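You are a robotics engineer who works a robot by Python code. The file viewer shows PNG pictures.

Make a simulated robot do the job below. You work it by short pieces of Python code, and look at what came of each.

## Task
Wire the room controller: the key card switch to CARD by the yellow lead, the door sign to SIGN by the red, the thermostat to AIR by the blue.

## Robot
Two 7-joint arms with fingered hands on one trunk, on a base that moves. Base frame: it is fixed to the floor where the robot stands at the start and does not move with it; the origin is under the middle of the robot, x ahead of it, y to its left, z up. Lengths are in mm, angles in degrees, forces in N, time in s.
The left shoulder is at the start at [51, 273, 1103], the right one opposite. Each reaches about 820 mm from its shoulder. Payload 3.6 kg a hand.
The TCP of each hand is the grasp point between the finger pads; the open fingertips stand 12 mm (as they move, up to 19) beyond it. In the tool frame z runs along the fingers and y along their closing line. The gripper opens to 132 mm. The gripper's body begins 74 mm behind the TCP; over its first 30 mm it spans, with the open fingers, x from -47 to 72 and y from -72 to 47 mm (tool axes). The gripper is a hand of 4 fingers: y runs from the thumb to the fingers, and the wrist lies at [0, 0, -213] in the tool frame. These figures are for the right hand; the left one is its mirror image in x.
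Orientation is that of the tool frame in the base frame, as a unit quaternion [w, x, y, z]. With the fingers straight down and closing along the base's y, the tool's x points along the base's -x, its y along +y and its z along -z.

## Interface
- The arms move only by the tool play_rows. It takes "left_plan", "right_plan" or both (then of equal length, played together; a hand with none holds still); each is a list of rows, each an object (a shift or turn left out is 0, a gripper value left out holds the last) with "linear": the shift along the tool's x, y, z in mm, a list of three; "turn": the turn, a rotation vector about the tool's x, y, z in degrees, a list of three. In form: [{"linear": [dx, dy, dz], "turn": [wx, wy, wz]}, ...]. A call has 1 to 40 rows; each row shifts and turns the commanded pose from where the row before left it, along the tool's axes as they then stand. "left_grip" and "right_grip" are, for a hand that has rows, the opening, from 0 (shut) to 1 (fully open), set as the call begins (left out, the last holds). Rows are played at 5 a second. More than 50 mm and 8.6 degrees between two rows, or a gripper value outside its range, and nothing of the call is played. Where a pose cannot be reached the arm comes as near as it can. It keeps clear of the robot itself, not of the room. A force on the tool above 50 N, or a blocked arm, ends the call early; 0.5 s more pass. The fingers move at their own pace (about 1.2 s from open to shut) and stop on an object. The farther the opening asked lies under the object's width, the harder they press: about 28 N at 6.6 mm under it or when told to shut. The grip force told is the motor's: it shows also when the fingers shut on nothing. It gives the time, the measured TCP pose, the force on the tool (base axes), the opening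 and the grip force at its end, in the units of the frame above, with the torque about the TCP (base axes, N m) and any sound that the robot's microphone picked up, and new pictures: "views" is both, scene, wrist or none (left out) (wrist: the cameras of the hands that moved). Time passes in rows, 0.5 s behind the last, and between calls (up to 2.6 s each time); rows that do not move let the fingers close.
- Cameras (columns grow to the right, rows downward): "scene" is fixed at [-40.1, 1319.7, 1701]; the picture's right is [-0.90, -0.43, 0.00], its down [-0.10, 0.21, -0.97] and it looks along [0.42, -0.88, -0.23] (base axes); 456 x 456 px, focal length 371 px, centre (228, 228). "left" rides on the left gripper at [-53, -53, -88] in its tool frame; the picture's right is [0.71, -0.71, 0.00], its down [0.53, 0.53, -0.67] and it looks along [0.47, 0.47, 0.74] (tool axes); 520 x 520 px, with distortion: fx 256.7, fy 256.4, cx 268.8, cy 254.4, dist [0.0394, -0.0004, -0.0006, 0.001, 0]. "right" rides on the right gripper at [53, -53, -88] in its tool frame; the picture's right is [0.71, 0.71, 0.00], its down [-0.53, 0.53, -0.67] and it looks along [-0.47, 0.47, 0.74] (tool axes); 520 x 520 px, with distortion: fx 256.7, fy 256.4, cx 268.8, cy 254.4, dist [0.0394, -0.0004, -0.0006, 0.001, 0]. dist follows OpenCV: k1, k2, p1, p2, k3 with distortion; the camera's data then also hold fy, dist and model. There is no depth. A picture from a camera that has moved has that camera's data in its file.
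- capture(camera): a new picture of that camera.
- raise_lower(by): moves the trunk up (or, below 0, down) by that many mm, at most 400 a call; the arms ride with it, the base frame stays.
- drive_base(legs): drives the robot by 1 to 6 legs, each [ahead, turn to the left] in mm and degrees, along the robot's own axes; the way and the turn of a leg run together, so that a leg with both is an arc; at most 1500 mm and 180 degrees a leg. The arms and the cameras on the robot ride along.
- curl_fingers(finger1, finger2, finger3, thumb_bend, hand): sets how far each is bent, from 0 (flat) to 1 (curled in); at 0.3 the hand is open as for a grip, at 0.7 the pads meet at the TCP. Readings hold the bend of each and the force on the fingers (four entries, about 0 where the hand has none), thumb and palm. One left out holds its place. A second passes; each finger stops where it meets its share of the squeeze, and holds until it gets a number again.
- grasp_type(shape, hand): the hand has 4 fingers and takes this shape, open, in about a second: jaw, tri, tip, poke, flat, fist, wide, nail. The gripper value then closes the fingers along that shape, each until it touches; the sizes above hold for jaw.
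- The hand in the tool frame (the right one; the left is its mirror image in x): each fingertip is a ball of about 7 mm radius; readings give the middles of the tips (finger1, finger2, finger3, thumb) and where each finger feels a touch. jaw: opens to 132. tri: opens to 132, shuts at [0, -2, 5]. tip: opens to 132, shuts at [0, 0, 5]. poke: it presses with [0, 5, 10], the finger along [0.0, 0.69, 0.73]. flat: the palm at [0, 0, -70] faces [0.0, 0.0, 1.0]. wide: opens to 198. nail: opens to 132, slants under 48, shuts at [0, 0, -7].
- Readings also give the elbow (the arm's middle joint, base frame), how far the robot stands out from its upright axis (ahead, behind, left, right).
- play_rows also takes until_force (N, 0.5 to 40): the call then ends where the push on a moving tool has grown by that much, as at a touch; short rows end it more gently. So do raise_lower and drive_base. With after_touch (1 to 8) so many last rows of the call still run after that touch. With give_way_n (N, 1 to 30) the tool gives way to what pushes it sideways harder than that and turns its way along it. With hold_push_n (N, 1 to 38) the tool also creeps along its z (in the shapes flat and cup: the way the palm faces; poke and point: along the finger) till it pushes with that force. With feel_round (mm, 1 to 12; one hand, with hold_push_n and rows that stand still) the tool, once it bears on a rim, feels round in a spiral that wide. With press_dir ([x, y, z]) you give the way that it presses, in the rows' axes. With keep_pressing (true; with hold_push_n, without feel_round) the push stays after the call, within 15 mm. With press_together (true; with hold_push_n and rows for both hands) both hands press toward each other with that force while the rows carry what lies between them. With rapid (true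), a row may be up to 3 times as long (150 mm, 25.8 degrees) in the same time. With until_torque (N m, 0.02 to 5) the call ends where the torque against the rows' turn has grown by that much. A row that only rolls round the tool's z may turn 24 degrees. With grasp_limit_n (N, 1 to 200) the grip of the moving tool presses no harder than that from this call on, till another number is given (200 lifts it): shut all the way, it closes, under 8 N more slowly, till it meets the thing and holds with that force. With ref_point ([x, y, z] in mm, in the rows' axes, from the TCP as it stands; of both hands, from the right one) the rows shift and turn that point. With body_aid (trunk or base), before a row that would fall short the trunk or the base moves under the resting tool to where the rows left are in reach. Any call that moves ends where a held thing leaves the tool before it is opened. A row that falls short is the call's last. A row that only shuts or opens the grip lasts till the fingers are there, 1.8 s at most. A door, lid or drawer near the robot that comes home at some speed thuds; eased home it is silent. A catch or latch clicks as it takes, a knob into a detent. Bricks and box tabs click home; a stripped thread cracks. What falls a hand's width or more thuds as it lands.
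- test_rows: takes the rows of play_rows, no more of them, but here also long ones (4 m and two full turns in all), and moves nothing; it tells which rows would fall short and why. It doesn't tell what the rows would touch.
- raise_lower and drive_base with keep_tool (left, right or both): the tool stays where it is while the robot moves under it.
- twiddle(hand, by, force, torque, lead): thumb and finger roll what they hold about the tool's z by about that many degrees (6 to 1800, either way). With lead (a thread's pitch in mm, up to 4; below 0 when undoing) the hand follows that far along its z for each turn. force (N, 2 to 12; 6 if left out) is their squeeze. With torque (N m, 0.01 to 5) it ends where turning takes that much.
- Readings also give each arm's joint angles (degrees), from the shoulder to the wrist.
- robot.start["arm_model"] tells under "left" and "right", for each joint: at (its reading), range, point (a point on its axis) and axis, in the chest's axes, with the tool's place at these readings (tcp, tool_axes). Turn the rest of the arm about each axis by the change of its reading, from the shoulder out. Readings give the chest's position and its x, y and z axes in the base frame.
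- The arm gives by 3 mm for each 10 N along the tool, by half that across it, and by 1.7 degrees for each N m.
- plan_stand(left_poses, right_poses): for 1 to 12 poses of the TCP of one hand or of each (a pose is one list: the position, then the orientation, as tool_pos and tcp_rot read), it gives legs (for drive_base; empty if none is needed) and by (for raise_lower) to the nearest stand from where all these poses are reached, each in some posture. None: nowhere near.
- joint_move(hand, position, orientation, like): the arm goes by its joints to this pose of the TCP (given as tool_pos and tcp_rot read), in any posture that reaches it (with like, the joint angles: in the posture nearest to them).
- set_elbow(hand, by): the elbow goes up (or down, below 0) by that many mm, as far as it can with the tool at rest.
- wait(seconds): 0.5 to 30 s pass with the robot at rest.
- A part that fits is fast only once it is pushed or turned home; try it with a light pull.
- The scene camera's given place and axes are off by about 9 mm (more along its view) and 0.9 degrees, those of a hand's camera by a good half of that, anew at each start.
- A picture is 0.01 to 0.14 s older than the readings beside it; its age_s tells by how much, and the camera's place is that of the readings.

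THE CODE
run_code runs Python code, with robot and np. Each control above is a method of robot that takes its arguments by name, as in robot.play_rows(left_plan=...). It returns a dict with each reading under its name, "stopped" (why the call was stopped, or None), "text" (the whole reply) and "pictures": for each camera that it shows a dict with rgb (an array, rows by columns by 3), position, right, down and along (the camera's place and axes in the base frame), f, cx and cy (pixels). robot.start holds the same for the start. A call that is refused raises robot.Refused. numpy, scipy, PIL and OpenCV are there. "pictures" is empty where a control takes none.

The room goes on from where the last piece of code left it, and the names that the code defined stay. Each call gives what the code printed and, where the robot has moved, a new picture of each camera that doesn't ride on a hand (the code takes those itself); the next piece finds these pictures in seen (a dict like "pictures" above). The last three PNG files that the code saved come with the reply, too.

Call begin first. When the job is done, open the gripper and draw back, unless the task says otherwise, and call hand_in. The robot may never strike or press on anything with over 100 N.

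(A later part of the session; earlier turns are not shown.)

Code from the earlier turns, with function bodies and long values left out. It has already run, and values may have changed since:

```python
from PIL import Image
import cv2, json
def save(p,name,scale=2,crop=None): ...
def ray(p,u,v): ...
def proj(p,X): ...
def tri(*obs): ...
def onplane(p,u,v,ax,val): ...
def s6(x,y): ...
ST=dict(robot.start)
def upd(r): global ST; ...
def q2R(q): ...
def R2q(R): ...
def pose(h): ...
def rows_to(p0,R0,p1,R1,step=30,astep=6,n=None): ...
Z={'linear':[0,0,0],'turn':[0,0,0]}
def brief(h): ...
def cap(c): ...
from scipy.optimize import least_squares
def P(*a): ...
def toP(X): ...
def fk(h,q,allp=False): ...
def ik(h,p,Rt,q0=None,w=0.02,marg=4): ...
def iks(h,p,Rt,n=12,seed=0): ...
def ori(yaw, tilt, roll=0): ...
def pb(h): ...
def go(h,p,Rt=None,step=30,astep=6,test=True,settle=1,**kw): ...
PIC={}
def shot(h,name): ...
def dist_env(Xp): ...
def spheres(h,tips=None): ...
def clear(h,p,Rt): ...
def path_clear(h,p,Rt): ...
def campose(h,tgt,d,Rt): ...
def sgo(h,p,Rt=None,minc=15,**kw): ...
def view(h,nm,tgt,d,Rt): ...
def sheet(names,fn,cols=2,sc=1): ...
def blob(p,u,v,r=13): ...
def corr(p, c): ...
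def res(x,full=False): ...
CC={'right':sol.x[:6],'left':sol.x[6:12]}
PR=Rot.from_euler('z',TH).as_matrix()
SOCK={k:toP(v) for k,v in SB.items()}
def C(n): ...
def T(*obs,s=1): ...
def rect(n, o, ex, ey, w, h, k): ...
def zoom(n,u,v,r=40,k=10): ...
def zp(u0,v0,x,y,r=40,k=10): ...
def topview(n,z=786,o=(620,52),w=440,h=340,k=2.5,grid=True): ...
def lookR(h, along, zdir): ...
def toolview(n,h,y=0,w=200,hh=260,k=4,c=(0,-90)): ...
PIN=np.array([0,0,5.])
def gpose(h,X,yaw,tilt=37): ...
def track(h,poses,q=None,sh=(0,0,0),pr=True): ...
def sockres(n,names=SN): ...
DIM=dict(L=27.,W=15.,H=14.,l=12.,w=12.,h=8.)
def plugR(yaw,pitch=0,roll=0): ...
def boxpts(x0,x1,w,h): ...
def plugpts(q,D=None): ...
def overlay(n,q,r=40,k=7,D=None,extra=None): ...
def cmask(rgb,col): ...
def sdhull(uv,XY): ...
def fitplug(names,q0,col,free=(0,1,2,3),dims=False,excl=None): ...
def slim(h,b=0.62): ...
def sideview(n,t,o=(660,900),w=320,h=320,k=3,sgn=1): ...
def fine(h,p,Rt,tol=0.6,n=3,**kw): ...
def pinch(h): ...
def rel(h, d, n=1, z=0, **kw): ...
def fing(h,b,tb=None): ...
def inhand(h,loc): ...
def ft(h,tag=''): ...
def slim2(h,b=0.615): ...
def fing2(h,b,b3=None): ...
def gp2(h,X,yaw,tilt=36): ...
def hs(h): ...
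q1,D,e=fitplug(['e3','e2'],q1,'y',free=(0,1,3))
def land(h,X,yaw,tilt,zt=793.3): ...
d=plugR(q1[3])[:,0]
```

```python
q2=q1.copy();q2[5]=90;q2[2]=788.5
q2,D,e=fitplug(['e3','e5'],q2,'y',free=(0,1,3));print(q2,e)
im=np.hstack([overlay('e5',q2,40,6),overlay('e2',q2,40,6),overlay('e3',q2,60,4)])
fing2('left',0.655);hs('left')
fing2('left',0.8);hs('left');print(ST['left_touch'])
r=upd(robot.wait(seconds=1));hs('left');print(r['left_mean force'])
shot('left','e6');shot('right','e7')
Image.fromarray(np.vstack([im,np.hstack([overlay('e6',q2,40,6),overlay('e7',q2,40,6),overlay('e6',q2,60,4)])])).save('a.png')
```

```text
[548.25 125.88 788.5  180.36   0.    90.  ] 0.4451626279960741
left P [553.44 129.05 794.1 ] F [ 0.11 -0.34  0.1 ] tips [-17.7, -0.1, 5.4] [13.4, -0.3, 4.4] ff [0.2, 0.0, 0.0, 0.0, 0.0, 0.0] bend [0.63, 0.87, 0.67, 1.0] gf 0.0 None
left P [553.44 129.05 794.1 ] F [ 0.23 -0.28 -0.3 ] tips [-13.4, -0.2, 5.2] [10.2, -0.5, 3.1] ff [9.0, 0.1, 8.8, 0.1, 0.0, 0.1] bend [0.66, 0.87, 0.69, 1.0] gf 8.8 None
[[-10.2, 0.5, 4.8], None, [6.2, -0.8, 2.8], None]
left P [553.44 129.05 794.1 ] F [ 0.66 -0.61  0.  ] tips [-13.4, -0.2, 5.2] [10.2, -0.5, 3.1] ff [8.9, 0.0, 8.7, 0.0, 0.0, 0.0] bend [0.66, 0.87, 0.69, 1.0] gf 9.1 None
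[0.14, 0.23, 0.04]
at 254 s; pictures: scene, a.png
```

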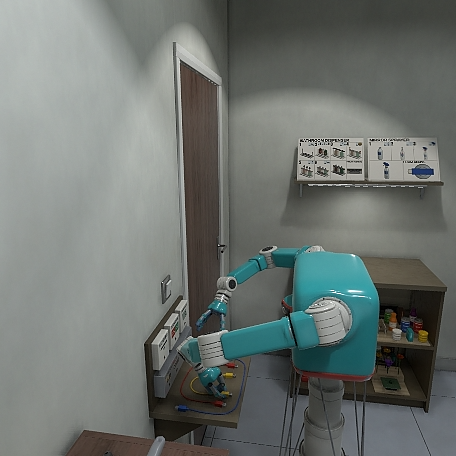

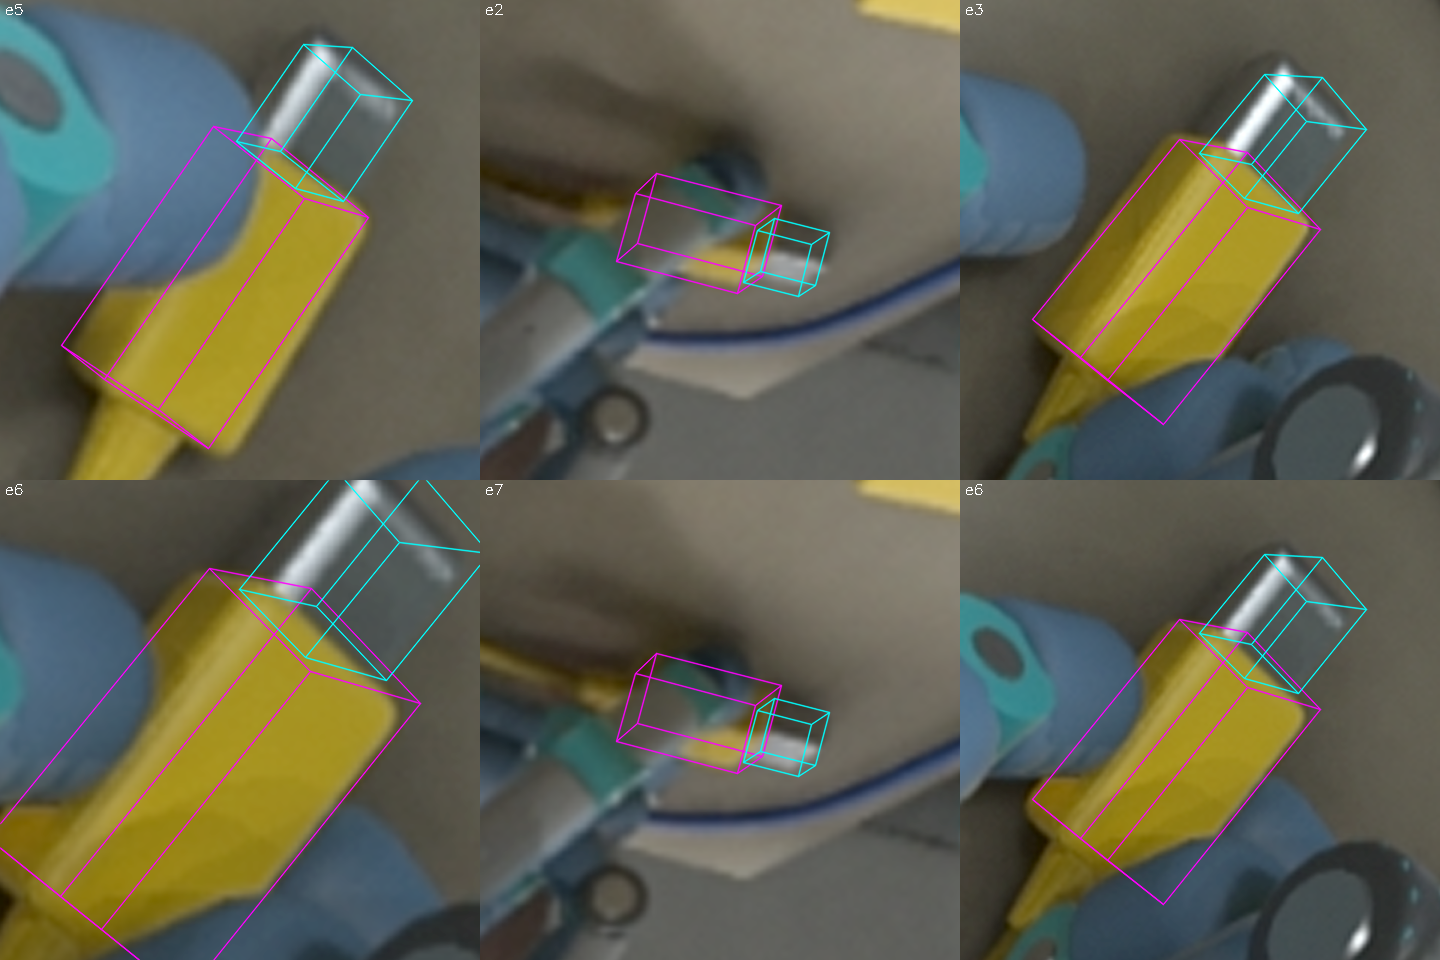

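```python
rel('left',(-4,0,30),5,1);hs('left')
go('left',*gp2('left',(570,130,880),184,0),step=12,astep=4);hs('left');pb('left')
go('left',*gp2('left',(590,150,900),90,0),step=12,astep=5);hs('left');pb('left')
shot('left','f1');shot('right','f2');sheet(['f1','f2'],'a.png',2,1.5);save(cap('scene'),'s.png',6,(130,260,270,420))
```

```text
left P [550.26 131.01 823.6 ] F [ 0.48 -0.14 -0.1 ] tips [-13.4, -0.2, 5.2] [10.2, -0.5, 3.1] ff [8.9, 0.0, 9.0, 0.0, 0.0, 0.0] bend [0.66, 0.87, 0.69, 1.0] gf 8.8 None
left P [570.45 128.5  883.1 ] F [-0.73 -0.73 -0.2 ] tips [-13.4, -0.2, 5.2] [10.2, -0.5, 3.1] ff [9.0, 0.1, 9.0, 0.0, 0.0, 0.0] bend [0.66, 0.87, 0.69, 1.0] gf 8.1 None
left P [570.45 128.5  883.1 ] z [-0.0, 0.0, -1.0] x [-0.07, 1.0, 0.0] F [-0.73 -0.73 -0.2 ] w 36.2 J [95, 33, -104, 106, 90, -60, 94] elb [ 540.  373. 1245.] None
left P [590.23 149.32 906.9 ] F [ 0.7   0.63 -0.3 ] tips [-13.4, -0.2, 5.2] [10.2, -0.5, 3.1] ff [9.1, 0.0, 9.1, 0.0, 0.0, 0.0] bend [0.66, 0.87, 0.69, 1.0] gf 9.7 None
left P [590.23 149.32 906.9 ] z [-0.01, -0.01, -1.0] x [1.0, -0.0, -0.01] F [ 0.7   0.63 -0.3 ] w 36.2 J [94, 38, -101, 105, 92, -62, -6] elb [ 538.  399. 1252.] None
at 263 s; pictures: scene, a.png, s.png
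```

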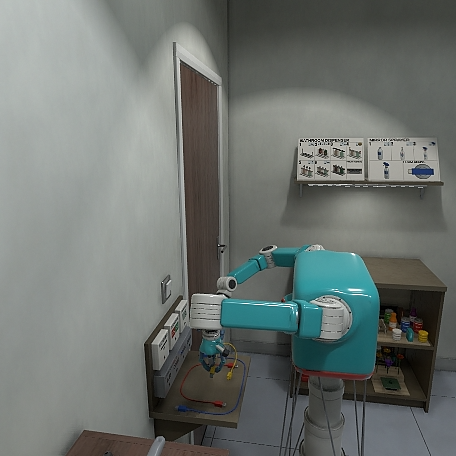

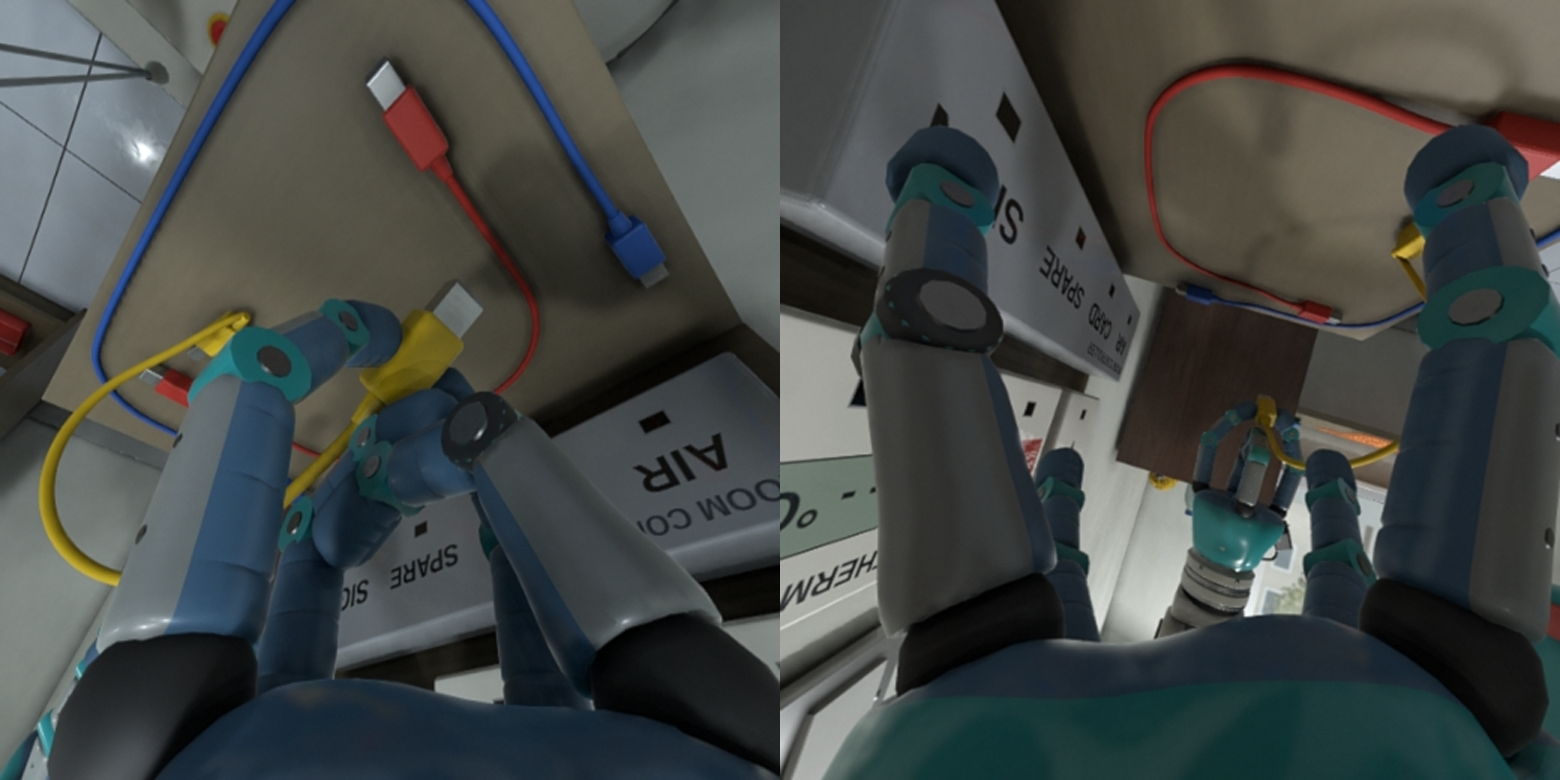

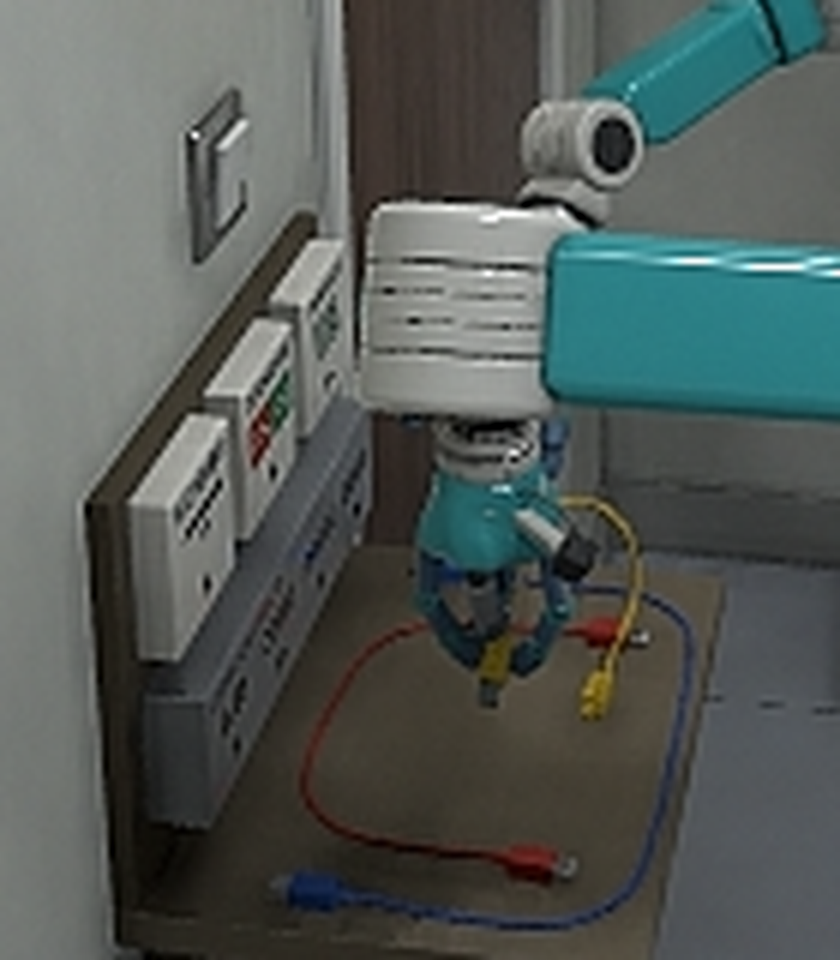

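```python
Rt=lookR('right',(0.15,1,-0.35),(0.3,0,-1));p=campose('right',P(600,100,860),400,Rt);print(toP(p),path_clear('right',p,Rt),ik('right',p,Rt))
sgo('right',p,Rt,minc=10);pb('right')
upd(robot.grasp_type(shape='wide',hand='right'));shot('right','f2')
go('left',*gp2('left',(620,150,910),45,18),step=12,astep=4);hs('left');shot('right','f3');s1=cap('scene')
go('left',*gp2('left',(650,160,920),0,35),step=12,astep=4);hs('left');pb('left')
shot('left','f1');shot('right','f4');sheet(['f2','f3','f4','f1'],'a.png',2,1.4);s2=cap('scene')
save(np.hstack([s1['rgb'][290:430,135:275],s2['rgb'][290:430,135:275]]),'s.png',5)
```

```text
[ 560.9 -166.9  950.3] 18.076641406936282 (array([ 52.4 ,  79.29, -65.15, 132.71,  73.5 , -46.34, -69.68]), np.float64(0.015160391476539884))
right P [ 558.52 -166.53  952.4 ] z [0.28, 0.46, -0.84] x [-0.61, -0.6, -0.52] F [-0.68  0.51 -1.  ] w 131.7 J [54, 81, -67, 134, 74, -45, -69] elb [ 357. -508. 1204.] None
left P [618.12 148.95 912.5 ] F [-0.03 -0.1  -0.5 ] tips [-13.4, -0.2, 5.2] [10.2, -0.5, 3.1] ff [9.1, 0.0, 9.1, 0.1, 0.0, 0.0] bend [0.66, 0.87, 0.69, 1.0] gf 8.2 None
left P [647.62 161.64 925.6 ] F [-0.65 -0.44  0.  ] tips [-13.4, -0.2, 5.2] [10.2, -0.5, 3.1] ff [9.2, 0.1, 9.3, 0.1, 0.0, 0.1] bend [0.66, 0.87, 0.69, 1.0] gf 8.8 None
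left P [647.62 161.64 925.6 ] z [0.57, -0.0, -0.82] x [0.0, -1.0, 0.0] F [-0.65 -0.44  0.  ] w 36.0 J [106, 34, -118, 119, 48, -60, -54] elb [ 532.  369. 1303.] None
at 274 s; pictures: scene, a.png, s.png
```

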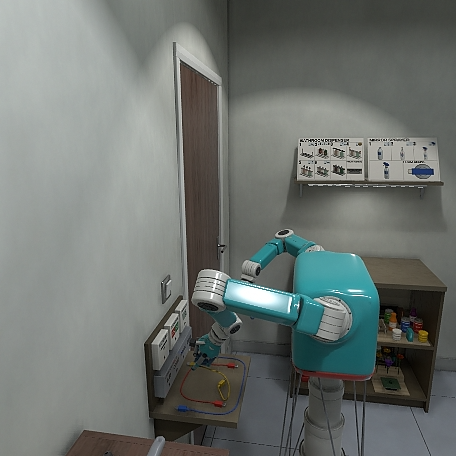

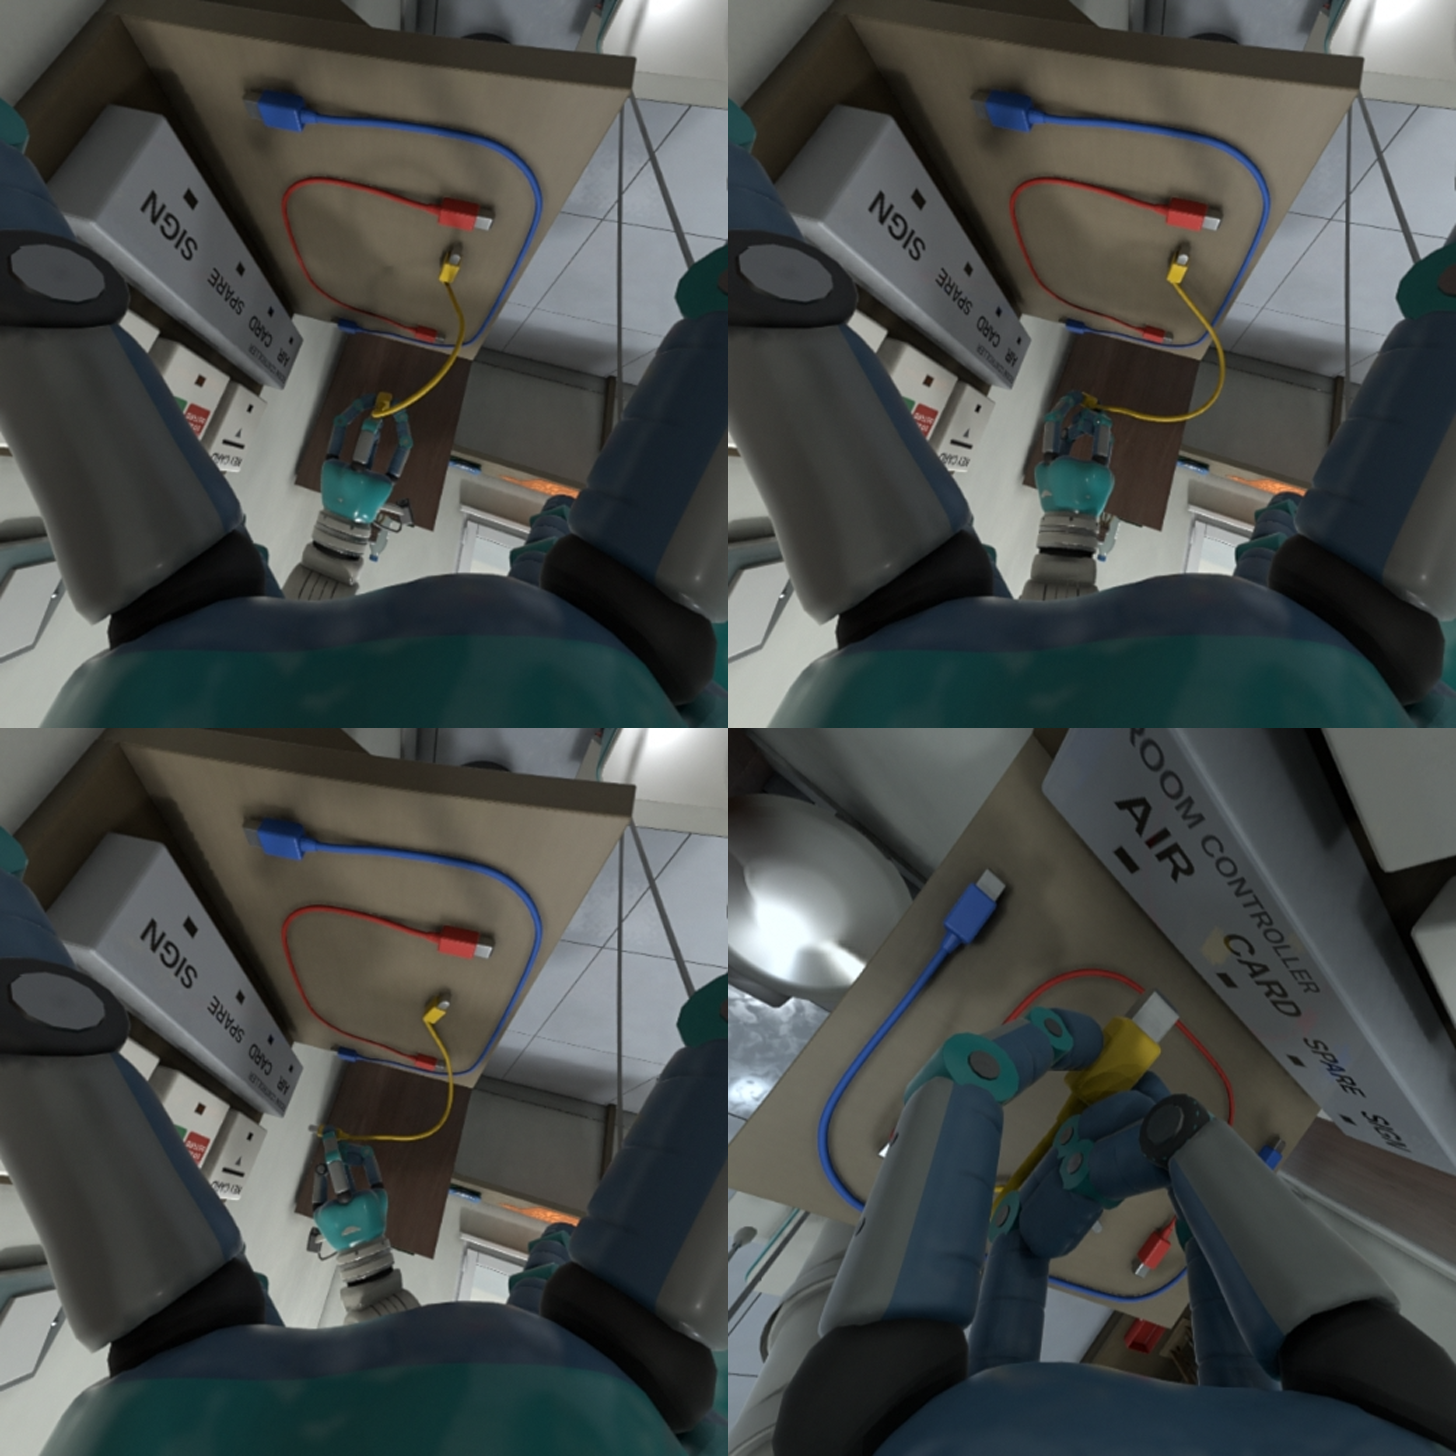

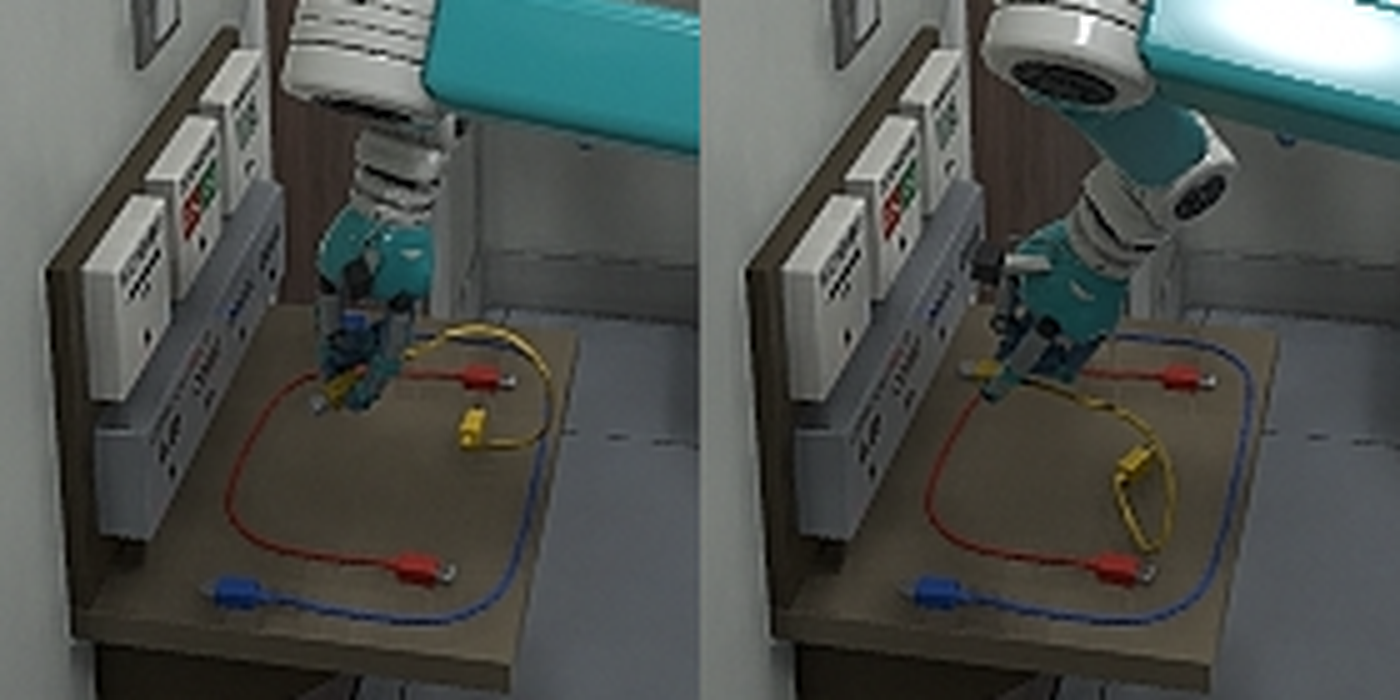

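```python
go('left',*gp2('left',(698,177,954),0,35),step=12,astep=4,settle=2);hs('left');pb('left')
upd(robot.grasp_type(shape='jaw',hand='right'))
def other(h): return 'left' if h=='right' else 'right'
def handdist(h,p,Rt):
    c,r=spheres(h);o=other(h);c2,r2=spheres(o);po,Ro=pose(o)
    A=c@Rt.T+p;B=c2@Ro.T+po
    el=np.array(ST[o+'_elbow']);w=po+Ro@[0,0,-213]
    B=np.vstack([B]+[w+(el-w)*s for s in(.25,.5,.75,1)]);r2=np.r_[r2,[50]*4]
    return (np.linalg.norm(A[:,None]-B[None],axis=2)-r[:,None]-r2[None]).min()
def viewsearch(h,tgt,alongs,ds,minc=18,top=4):
    out=[]
    for al in alongs:
        al=np.array(al,float);al/=np.linalg.norm(al);u=np.cross(al,[0,0,1.]);u/=np.linalg.norm(u);v=np.cross(al,u)
        for a in range(0,360,30):
            Rt=lookR(h,al,u*np.cos(np.radians(a))+v*np.sin(np.radians(a)))
            for d in ds:
                p=campose(h,P(tgt),d,Rt);c=clear(h,p,Rt).min();hd=handdist(h,p,Rt)
                if c<minc or hd<minc: continue
                q,e=ik(h,p,Rt,marg=8)
                if e<1:
                    out.append((d+0.25*np.abs(q-ST[h+'_joint angles']).max(),d,np.round(al,2),a,round(c),round(hd),np.round(q).astype(int),p,Rt))
                break
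    out.sort(key=lambda x:x[0])
    for o in out[:top]: print(o[1:7],toP(o[7]))
    return out
vs=viewsearch('right',(725,177,951),[(0.3,1,0),(0.45,1,0),(0.3,1,-0.2)],[190,210,230,260])
```

```text
left P [696.48 175.08 958.3 ] F [ 0.87  0.48 -0.7 ] tips [-13.4, -0.2, 5.2] [10.2, -0.5, 3.1] ff [9.3, 0.0, 9.2, 0.2, 0.1, 0.1] bend [0.66, 0.87, 0.69, 1.0] gf 9.3 None
left P [696.48 175.08 958.3 ] z [0.57, -0.0, -0.82] x [0.0, -1.0, 0.0] F [ 0.87  0.48 -0.7 ] w 35.8 J [109, 39, -118, 112, 56, -54, -66] elb [ 522.  388. 1327.] None
(230, array([0.41, 0.91, 0.  ]), 30, 19, 34, array([ 45,  25, -67, 110, -12, -61, -43])) [680.44  71.55 949.48]
(260, array([0.41, 0.91, 0.  ]), 60, 29, 61, array([ 49,  34, -60, 114,  23, -57, -37])) [667.11  44.65 948.37]
(260, array([ 0.28,  0.94, -0.19]), 0, 23, 26, array([ 43,  32, -67, 113, -25, -50, -64])) [687.15  40.24 978.18]
(260, array([0.41, 0.91, 0.  ]), 0, 35, 30, array([ 45,  28, -80, 108, -46, -63, -38])) [668.5   44.03 951.  ]
at 278 s; pictures: scene
```

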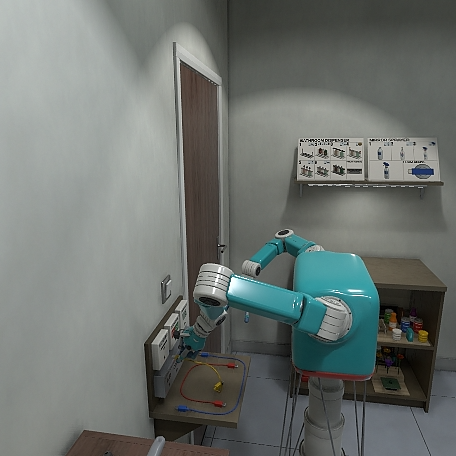

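```python
o=vs[0];sgo('right',o[7],o[8],minc=12,settle=2);pb('right')
def occl(rgb,col):
    a=rgb.astype(np.float32)+3;R_,G_,B_=a[...,0],a[...,1],a[...,2]
    if col in 'yr': m=(B_>R_*1.12)|(G_>R_*1.25)
    else: m=((B_>R_*1.2)&(cmask(rgb,'b')<0.5)&(G_>R_*1.12))|(G_>B_*.95)&(G_>R_*1.3)
    return cv2.dilate(m.astype(np.uint8),np.ones((5,5),np.uint8))>0
def fit2(names,q0,col,free=(0,1,2,3,4,5),occ=True,prior=(3,3,3,8,8,8),rr=1.0):
    q0=np.array(q0,float);data=[];D=DIM;free=list(free)
    Ds=dict(D);Ds['L']-=2*rr;Ds['W']-=2*rr;Ds['H']-=2*rr
    for n in names:
        p=C(n);b,no=plugpts(q0);uv=proj(p,b@PR.T);lo=np.maximum(uv.min(0)-14,0).astype(int);hi=np.minimum(uv.max(0)+14,519).astype(int)
        xs,ys=np.meshgrid(np.arange(lo[0],hi[0]),np.arange(lo[1],hi[1]));XY=np.c_[xs.ravel(),ys.ravel()].astype(float)
        M=cmask(p['rgb'],col)[ys.ravel(),xs.ravel()];O=occl(p['rgb'],col)[ys.ravel(),xs.ravel()]&occ
        sc=p['f']/((P(q0[:3])-p['position'])@p['along']);data.append((p,XY,M,O,sc))
    q=q0.copy()
    for it in range(4):
        Ws=[]
        for p,XY,M,O,sc in data:
            b,no=plugpts(q);Rp=plugR(*q[3:6]);boot=boxpts(-D['L']/2-60,-D['L']/2,9,9)@Rp.T+q[:3]
            Ws.append(~O&(sdhull(proj(p,no@PR.T),XY)>1.5)&(sdhull(proj(p,boot@PR.T),XY)>1.5)&(np.abs(sdhull(proj(p,b@PR.T),XY))<(9 if it<2 else 4)))
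        def f(x):
            q_=q0.copy();q_[free]=x;b,no=plugpts(q_,Ds)
            return np.concatenate([1/(1+np.exp(np.clip((sdhull(proj(p,b@PR.T),XY[w])-rr*sc*1.15)/(1.2 if it<2 else .5),-30,30)))-M[w] for (p,XY,M,O,sc),w in zip(data,Ws)]+[(x-q0[free])/np.array(prior)[free]*0.5])
        s=least_squares(f,q[free],loss='soft_l1',f_scale=.3);q[free]=s.x
    return q,np.sqrt((s.fun**2).mean())
def nose(q): return q[:3]+plugR(*q[3:6])[:,0]*(DIM['L']/2+DIM['l'])
shot('left','g1');shot('right','g2')
c=inhand('left',(-1.8,0,4.3));qh=np.r_[c+[3,0,-2.5],0,0,0]
qh,e=fit2(['g1','g2'],qh,'y');print(qh,e,nose(qh))
for n in ['g1','g2']: print(sockres(n))
sheet(['g1','g2'],'a.png',2,1.5)
Image.fromarray(np.hstack([overlay('g1',qh,60,6),overlay('g2',qh,30,12)])).save('b.png')
```

```text
right P [678.63  70.63 947.3 ] z [0.83, 0.44, -0.34] x [-0.1, -0.48, -0.87] F [-0.15  0.56  0.6 ] w 131.0 J [48, 26, -70, 110, -12, -62, -40] elb [ 454. -308. 1014.] None
[699.68 179.24 955.32  -2.19   2.61 -12.  ] 0.13938383310183788 [724.59 178.28 956.46]
{'AIR': ([-1.7, -2.2], [2.5, 1.7], 44), 'CARD': ([0.3, -0.3], [1.0, 1.6], 19), 'SPARE': ([-0.4, -0.6], [1.9, 0.8], 17), 'SIGN': ([-3.7, 2.7], [-38.4, -28.3], 235), 'key': ([-0.7, -3.6], [2.0, 1.3], 325), 'sign': ([0.3, -1.2], [2.4, 1.2], 93)}
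{'AIR': ([-1.0, 1.4], [1.4, 0.9], 62), 'CARD': ([-1.0, 1.5], [0.7, 0.6], 201), 'key': ([-1.1, 1.1], [0.7, 1.5], 63), 'sign': ([-2.0, 1.2], [0.0, 1.2], 419)}
at 281 s; pictures: scene, a.png, b.png
```

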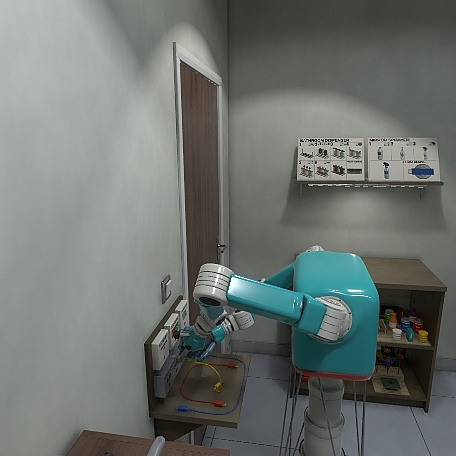

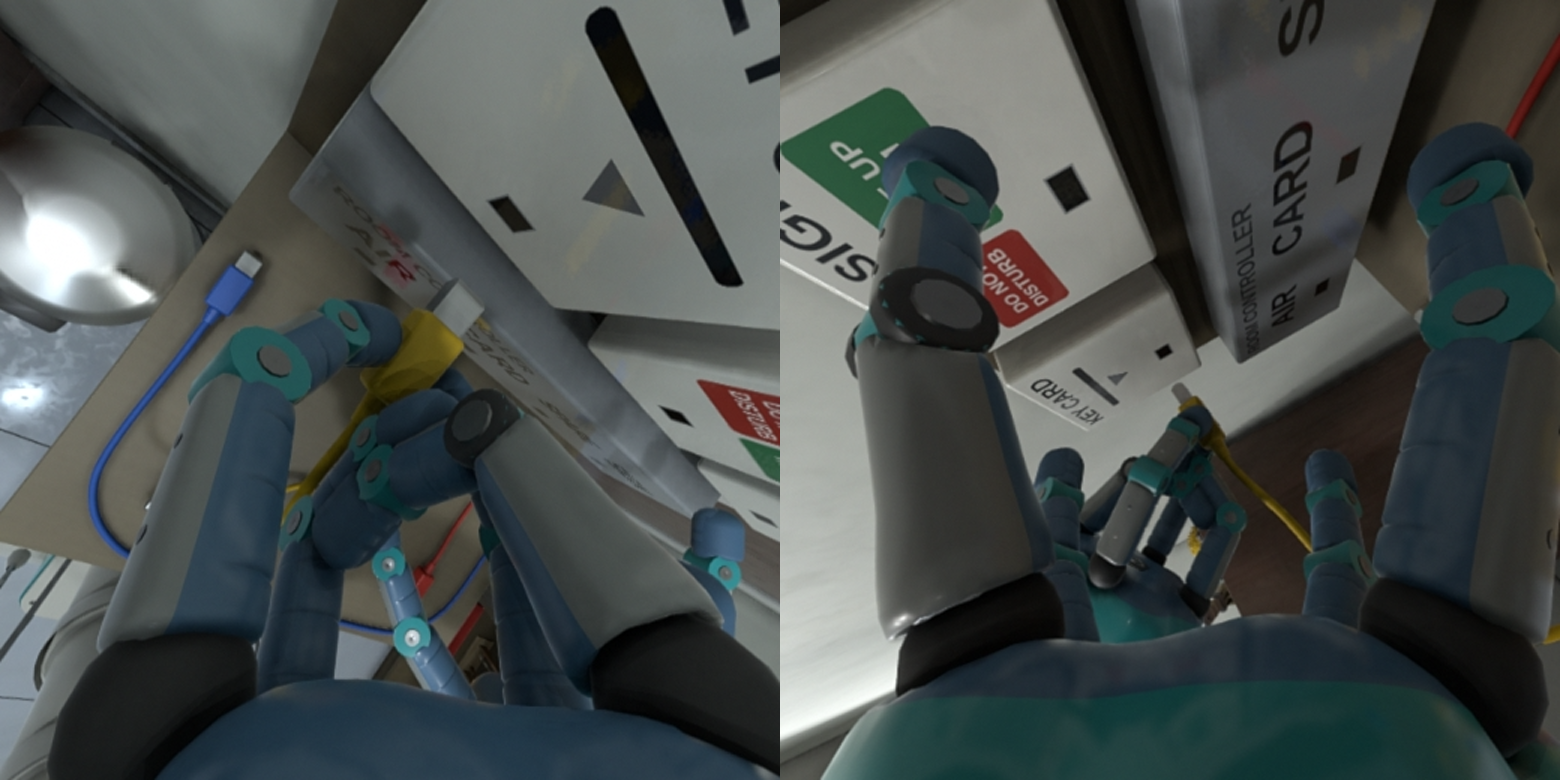

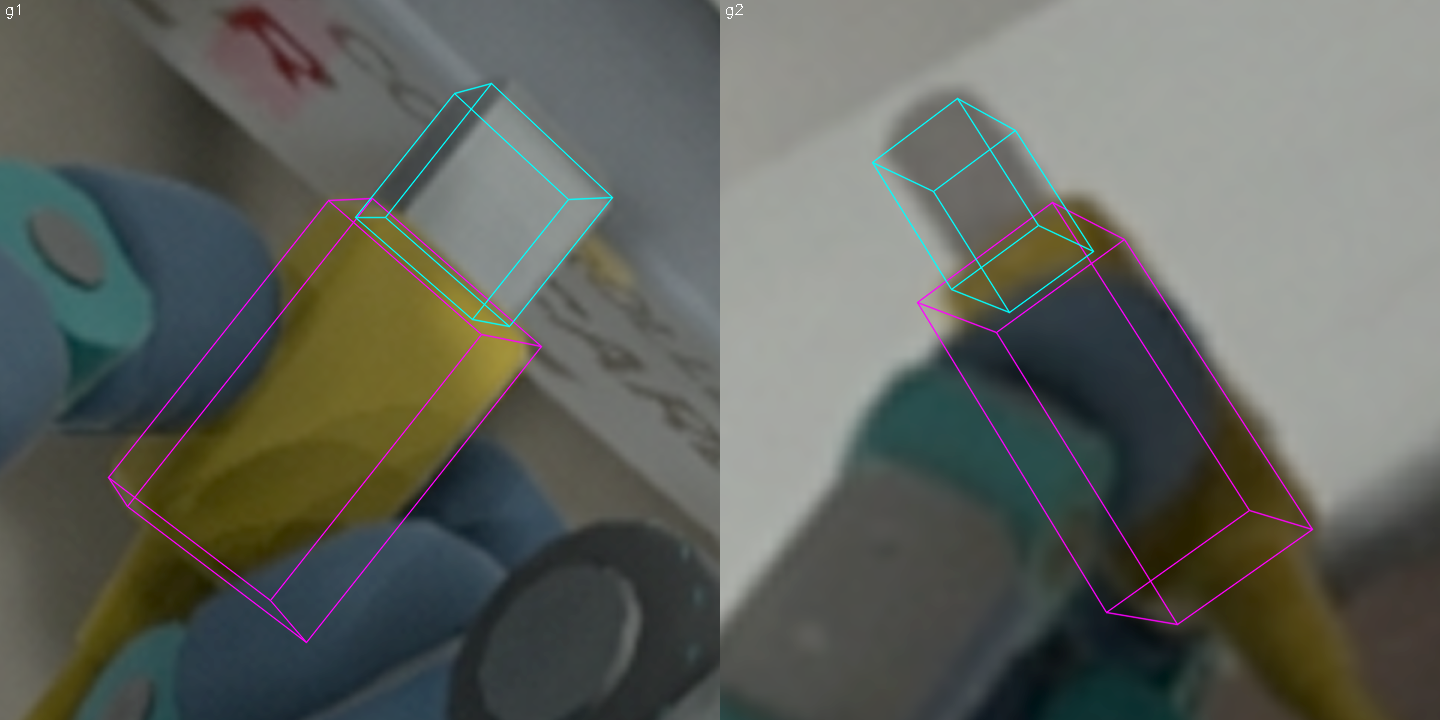

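```python
def C(n):
    p=PIC[n] if isinstance(n,str) else n
    return corr(p,CC[p['h']]+p.get('dv',0)) if p['h'] in CC else p
def refine(n,names,w=None):
    PIC[n].pop('dv',None);ob=[]
    for it in range(2):
        p=C(n);ob=[]
        for s in names:
            u,v=proj(p,P(SOCK[s]))[0]
            cs=proj(p,np.array([P(SOCK[s]+[0,a*6.6,b*4.6]) for a,b in[(1,1),(1,-1),(-1,-1),(-1,1)]]))
            r=int(max(8,np.abs(cs-[u,v]).max()+6));a,b,ar=blob(PIC[n],u,v,r)
            m=cv2.moments(cs.astype(np.float32));off=np.array([m['m10'],m['m01']])/m['m00']-[u,v]
            ob.append((s,np.array([a,b])-off,ar/abs(m['m00'])))
        def f(x):
            q=corr(PIC[n],CC[PIC[n]['h']]+x)
            return np.r_[np.concatenate([(proj(q,P(SOCK[s]))[0]-uv)/0.25 for s,uv,_ in ob]),x/[1,1,1,.25,.25,.25]]
        s_=least_squares(f,np.zeros(6),loss='soft_l1');PIC[n]['dv']=s_.x
    print(n,'dv',s_.x,'res',np.round(s_.fun[:-6]*.25,1),'area',[round(o[2],2) for o in ob])
refine('g1',['key','sign']);refine('g2',['key','sign','AIR','CARD'])
a=zoom('e6',280,232,60,6);b=zoom('g1',280,232,60,6)
ea=cv2.Canny(cv2.GaussianBlur(a,(0,0),4),8,16);b2=b.copy();b2[ea>0]=(255,0,0)
qh[5]=0;qh,e=fit2(['g1','g2'],qh,'y',free=(0,1,2,3,4));print(qh,e,nose(qh))
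Image.fromarray(np.hstack([a,b2])).save('a.png')
Image.fromarray(np.hstack([overlay('g1',qh,60,6),overlay('g2',qh,30,12)])).save('b.png')
```

```text
g1 dv [ 0.79  0.91  1.4  -0.03  0.01 -0.04] res [ 0.   0.1 -0.  -0. ] area [np.float64(1.04), np.float64(0.92)]
g2 dv [ 0.51 -1.43  0.23 -0.03  0.1  -0.01] res [ 0.1  0.1  0.  -0.1  0.1 -0.1 -0.1  0.1] area [np.float64(0.95), np.float64(1.03), np.float64(0.95), np.float64(0.94)]
[699.52 176.27 952.97  -1.29   2.73   0.  ] 0.1830035416243344 [724.43 175.71 954.16]
at 281 s; pictures: a.png, b.png
```

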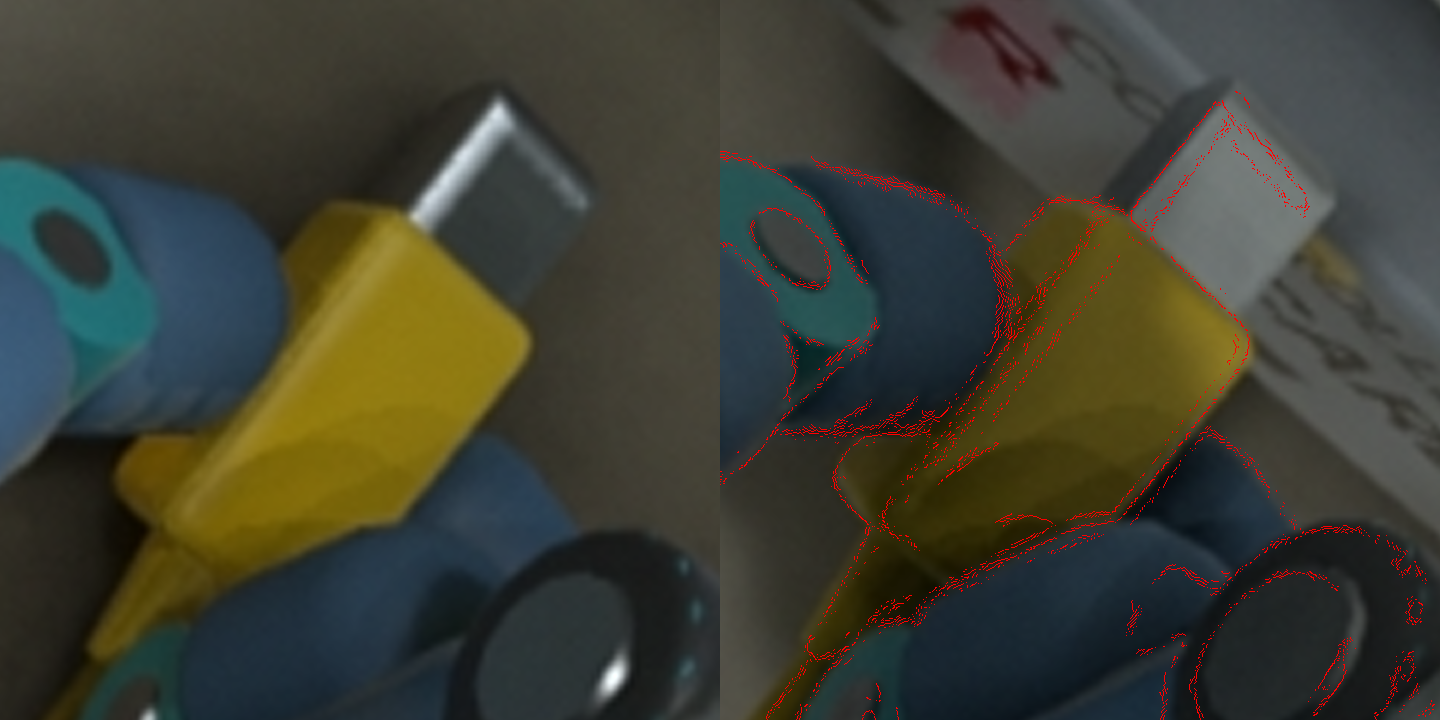

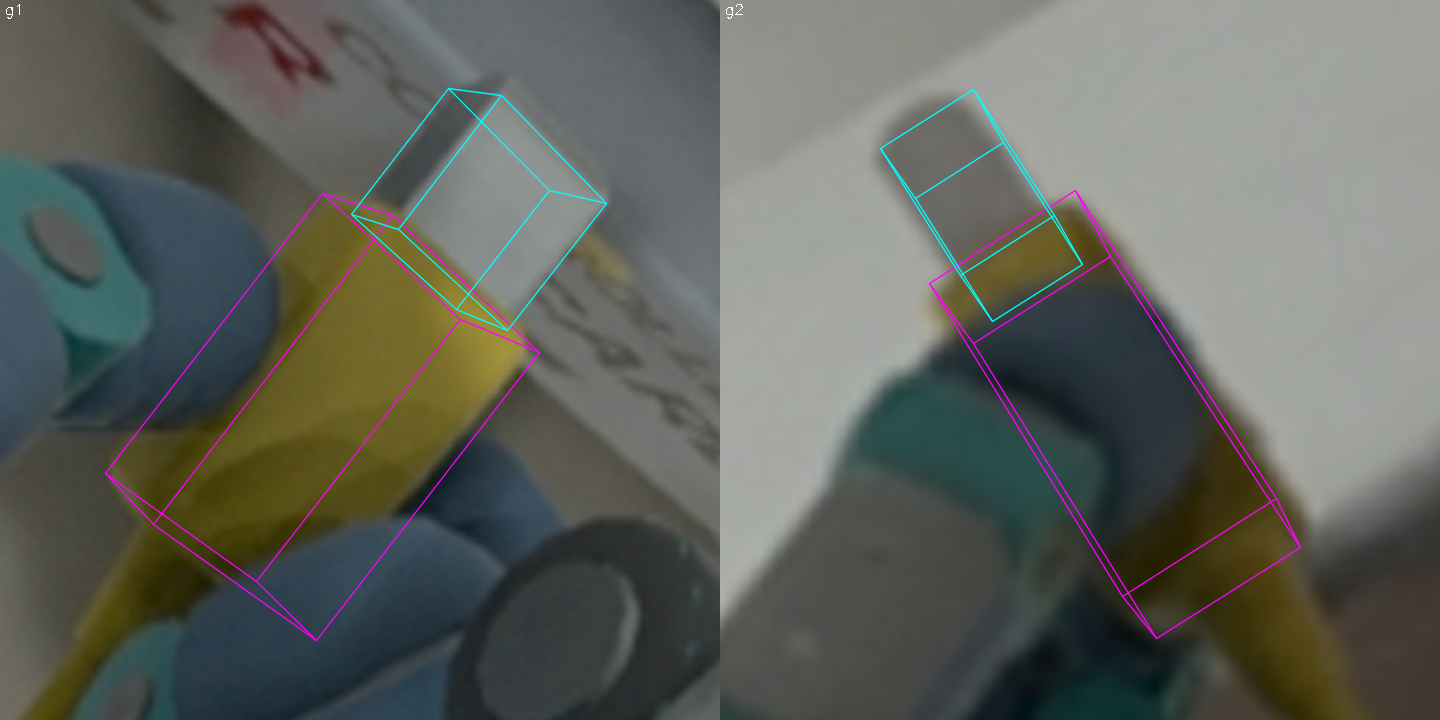

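```python
def plugmove(h,q,qt,step=6,astep=2,**kw):
    p0,R0_=pose(h);A=PR@plugR(*q[3:6]);B=PR@plugR(*qt[3:6]);D=B@A.T
    p1=P(qt[:3])+D@(p0-P(q[:3]))
    return upd(robot.play_rows(**{h+'_plan':rows_to(p0,R0_,p1,D@R0_,step,astep)+[Z]*3},**kw))
def qsock(s,gap): return np.r_[SOCK[s]-[gap+DIM['L']/2+DIM['l'],0,0],0,0,0]
DIM['l']=12.2
qt=qsock('key',6);plugmove('left',qh,qt,until_force=4);hs('left')
shot('left','g1');shot('right','g2')
refine('g1',['key','sign']);refine('g2',['key','sign','AIR','CARD'])
qh,e=fit2(['g1','g2'],qt,'y',free=(0,1,2,3,4));print(qh,e,nose(qh),nose(qh)-SOCK['key'])
def srect(s): return np.array([SOCK[s]+[0,a*6.5,b*4.5] for a,b in[(1,1),(1,-1),(-1,-1),(-1,1)]])
Image.fromarray(np.hstack([overlay('g1',qh,72,5,extra=srect('key')),overlay('g2',qh,30,12,extra=srect('key'))])).save('b.png')
```

```text
left P [714.54 177.03 957.4 ] F [-0.15  1.29  0.1 ] tips [-13.4, -0.2, 5.2] [10.2, -0.5, 3.1] ff [9.2, 0.0, 9.2, 0.1, 0.0, 0.0] bend [0.66, 0.88, 0.69, 1.0] gf 9.6 None
g1 dv [ 0.56  0.67  0.63 -0.01  0.02 -0.06] res [ 0.  0. -0. -0.] area [np.float64(1.01), np.float64(0.95)]
g2 dv [-0.23 -0.35  0.37 -0.02  0.08  0.01] res [ 0.1 -0.  -0.  -0.   0.1  0.  -0.1  0. ] area [np.float64(0.95), np.float64(1.03), np.float64(0.84), np.float64(0.93)]
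[719.46 177.72 951.58  -0.07   0.94   0.  ] 0.24917198385789963 [744.91 177.69 952.  ] [-7.58  0.53  0.54]
at 282 s; pictures: scene, b.png
```

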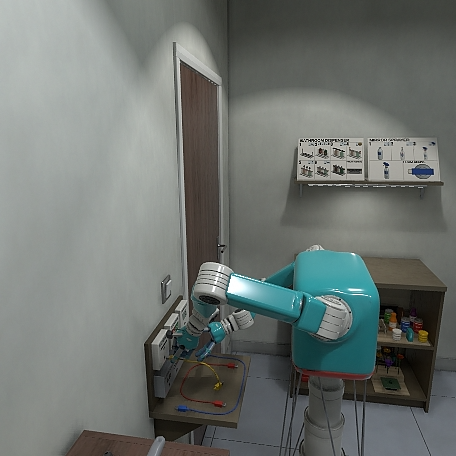

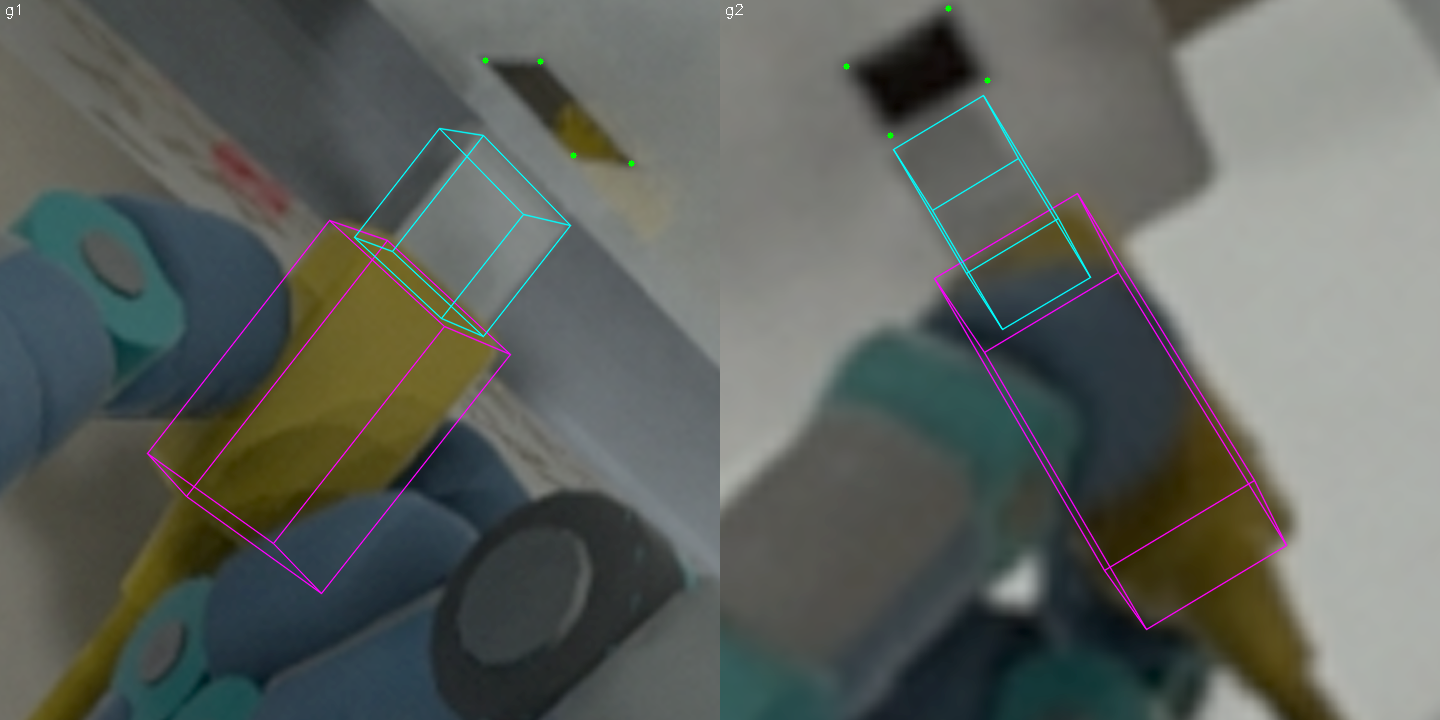

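```python
for n,u,v in [('b6',186,131),('b6',220,124),('b6',351,104)]:
    o,w=ray(C(n),u,v);o=toP(o);w=toP(w);print(o+w*(752.5-o[0])/w[0])
rel('left',(4,-0.5,-0.5),2,1,until_force=3)
def push(h,n,step=1.0,lim=4,d=(1,0,0)):
    for i in range(n):
        r=rel(h,np.array(d)*step,1,3)
        F=toP(r[h+'_mean force']);print(i,toP(r[h+'_tool_pos']),'F',F,r[h+'_finger forces'],[l for l in r['text'].split('\n') if 'sound' in l or 'click' in l or 'heard' in l],r['stopped'])
        if np.linalg.norm(F)>lim or r['stopped']: break
    return r
r=push('left',10,1.0,3)
```

```text
[ 752.5   126.28 1044.17]
[ 752.5   103.76 1044.97]
[ 752.5     9.21 1042.14]
0 [722.21 176.9  955.9 ] F [-0.21  0.24  0.04] [9.3, 0.0, 9.2, 0.0, 0.0, 0.1] [] None
1 [721.56 177.92 955.7 ] F [-0.09 -0.16 -0.23] [9.2, 0.0, 9.2, 0.0, 0.0, 0.0] [] None
2 [723.74 177.18 956.9 ] F [-1.44  0.15 -0.01] [9.4, 0.0, 9.5, 0.0, 0.0, 0.0] [] None
3 [724.37 175.75 956.7 ] F [-1.14 -0.44  0.15] [9.2, 0.0, 9.7, 0.0, 0.0, 0.0] [] None
4 [724.51 176.23 956.7 ] F [-1.99 -1.49 -0.23] [8.9, 0.0, 10.1, 0.1, 0.0, 0.0] [] None
5 [725.02 176.19 957.6 ] F [-2.9  -1.16  0.32] [9.1, 0.0, 10.3, 0.0, 0.0, 0.0] [] None
at 289 s; pictures: scene
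```

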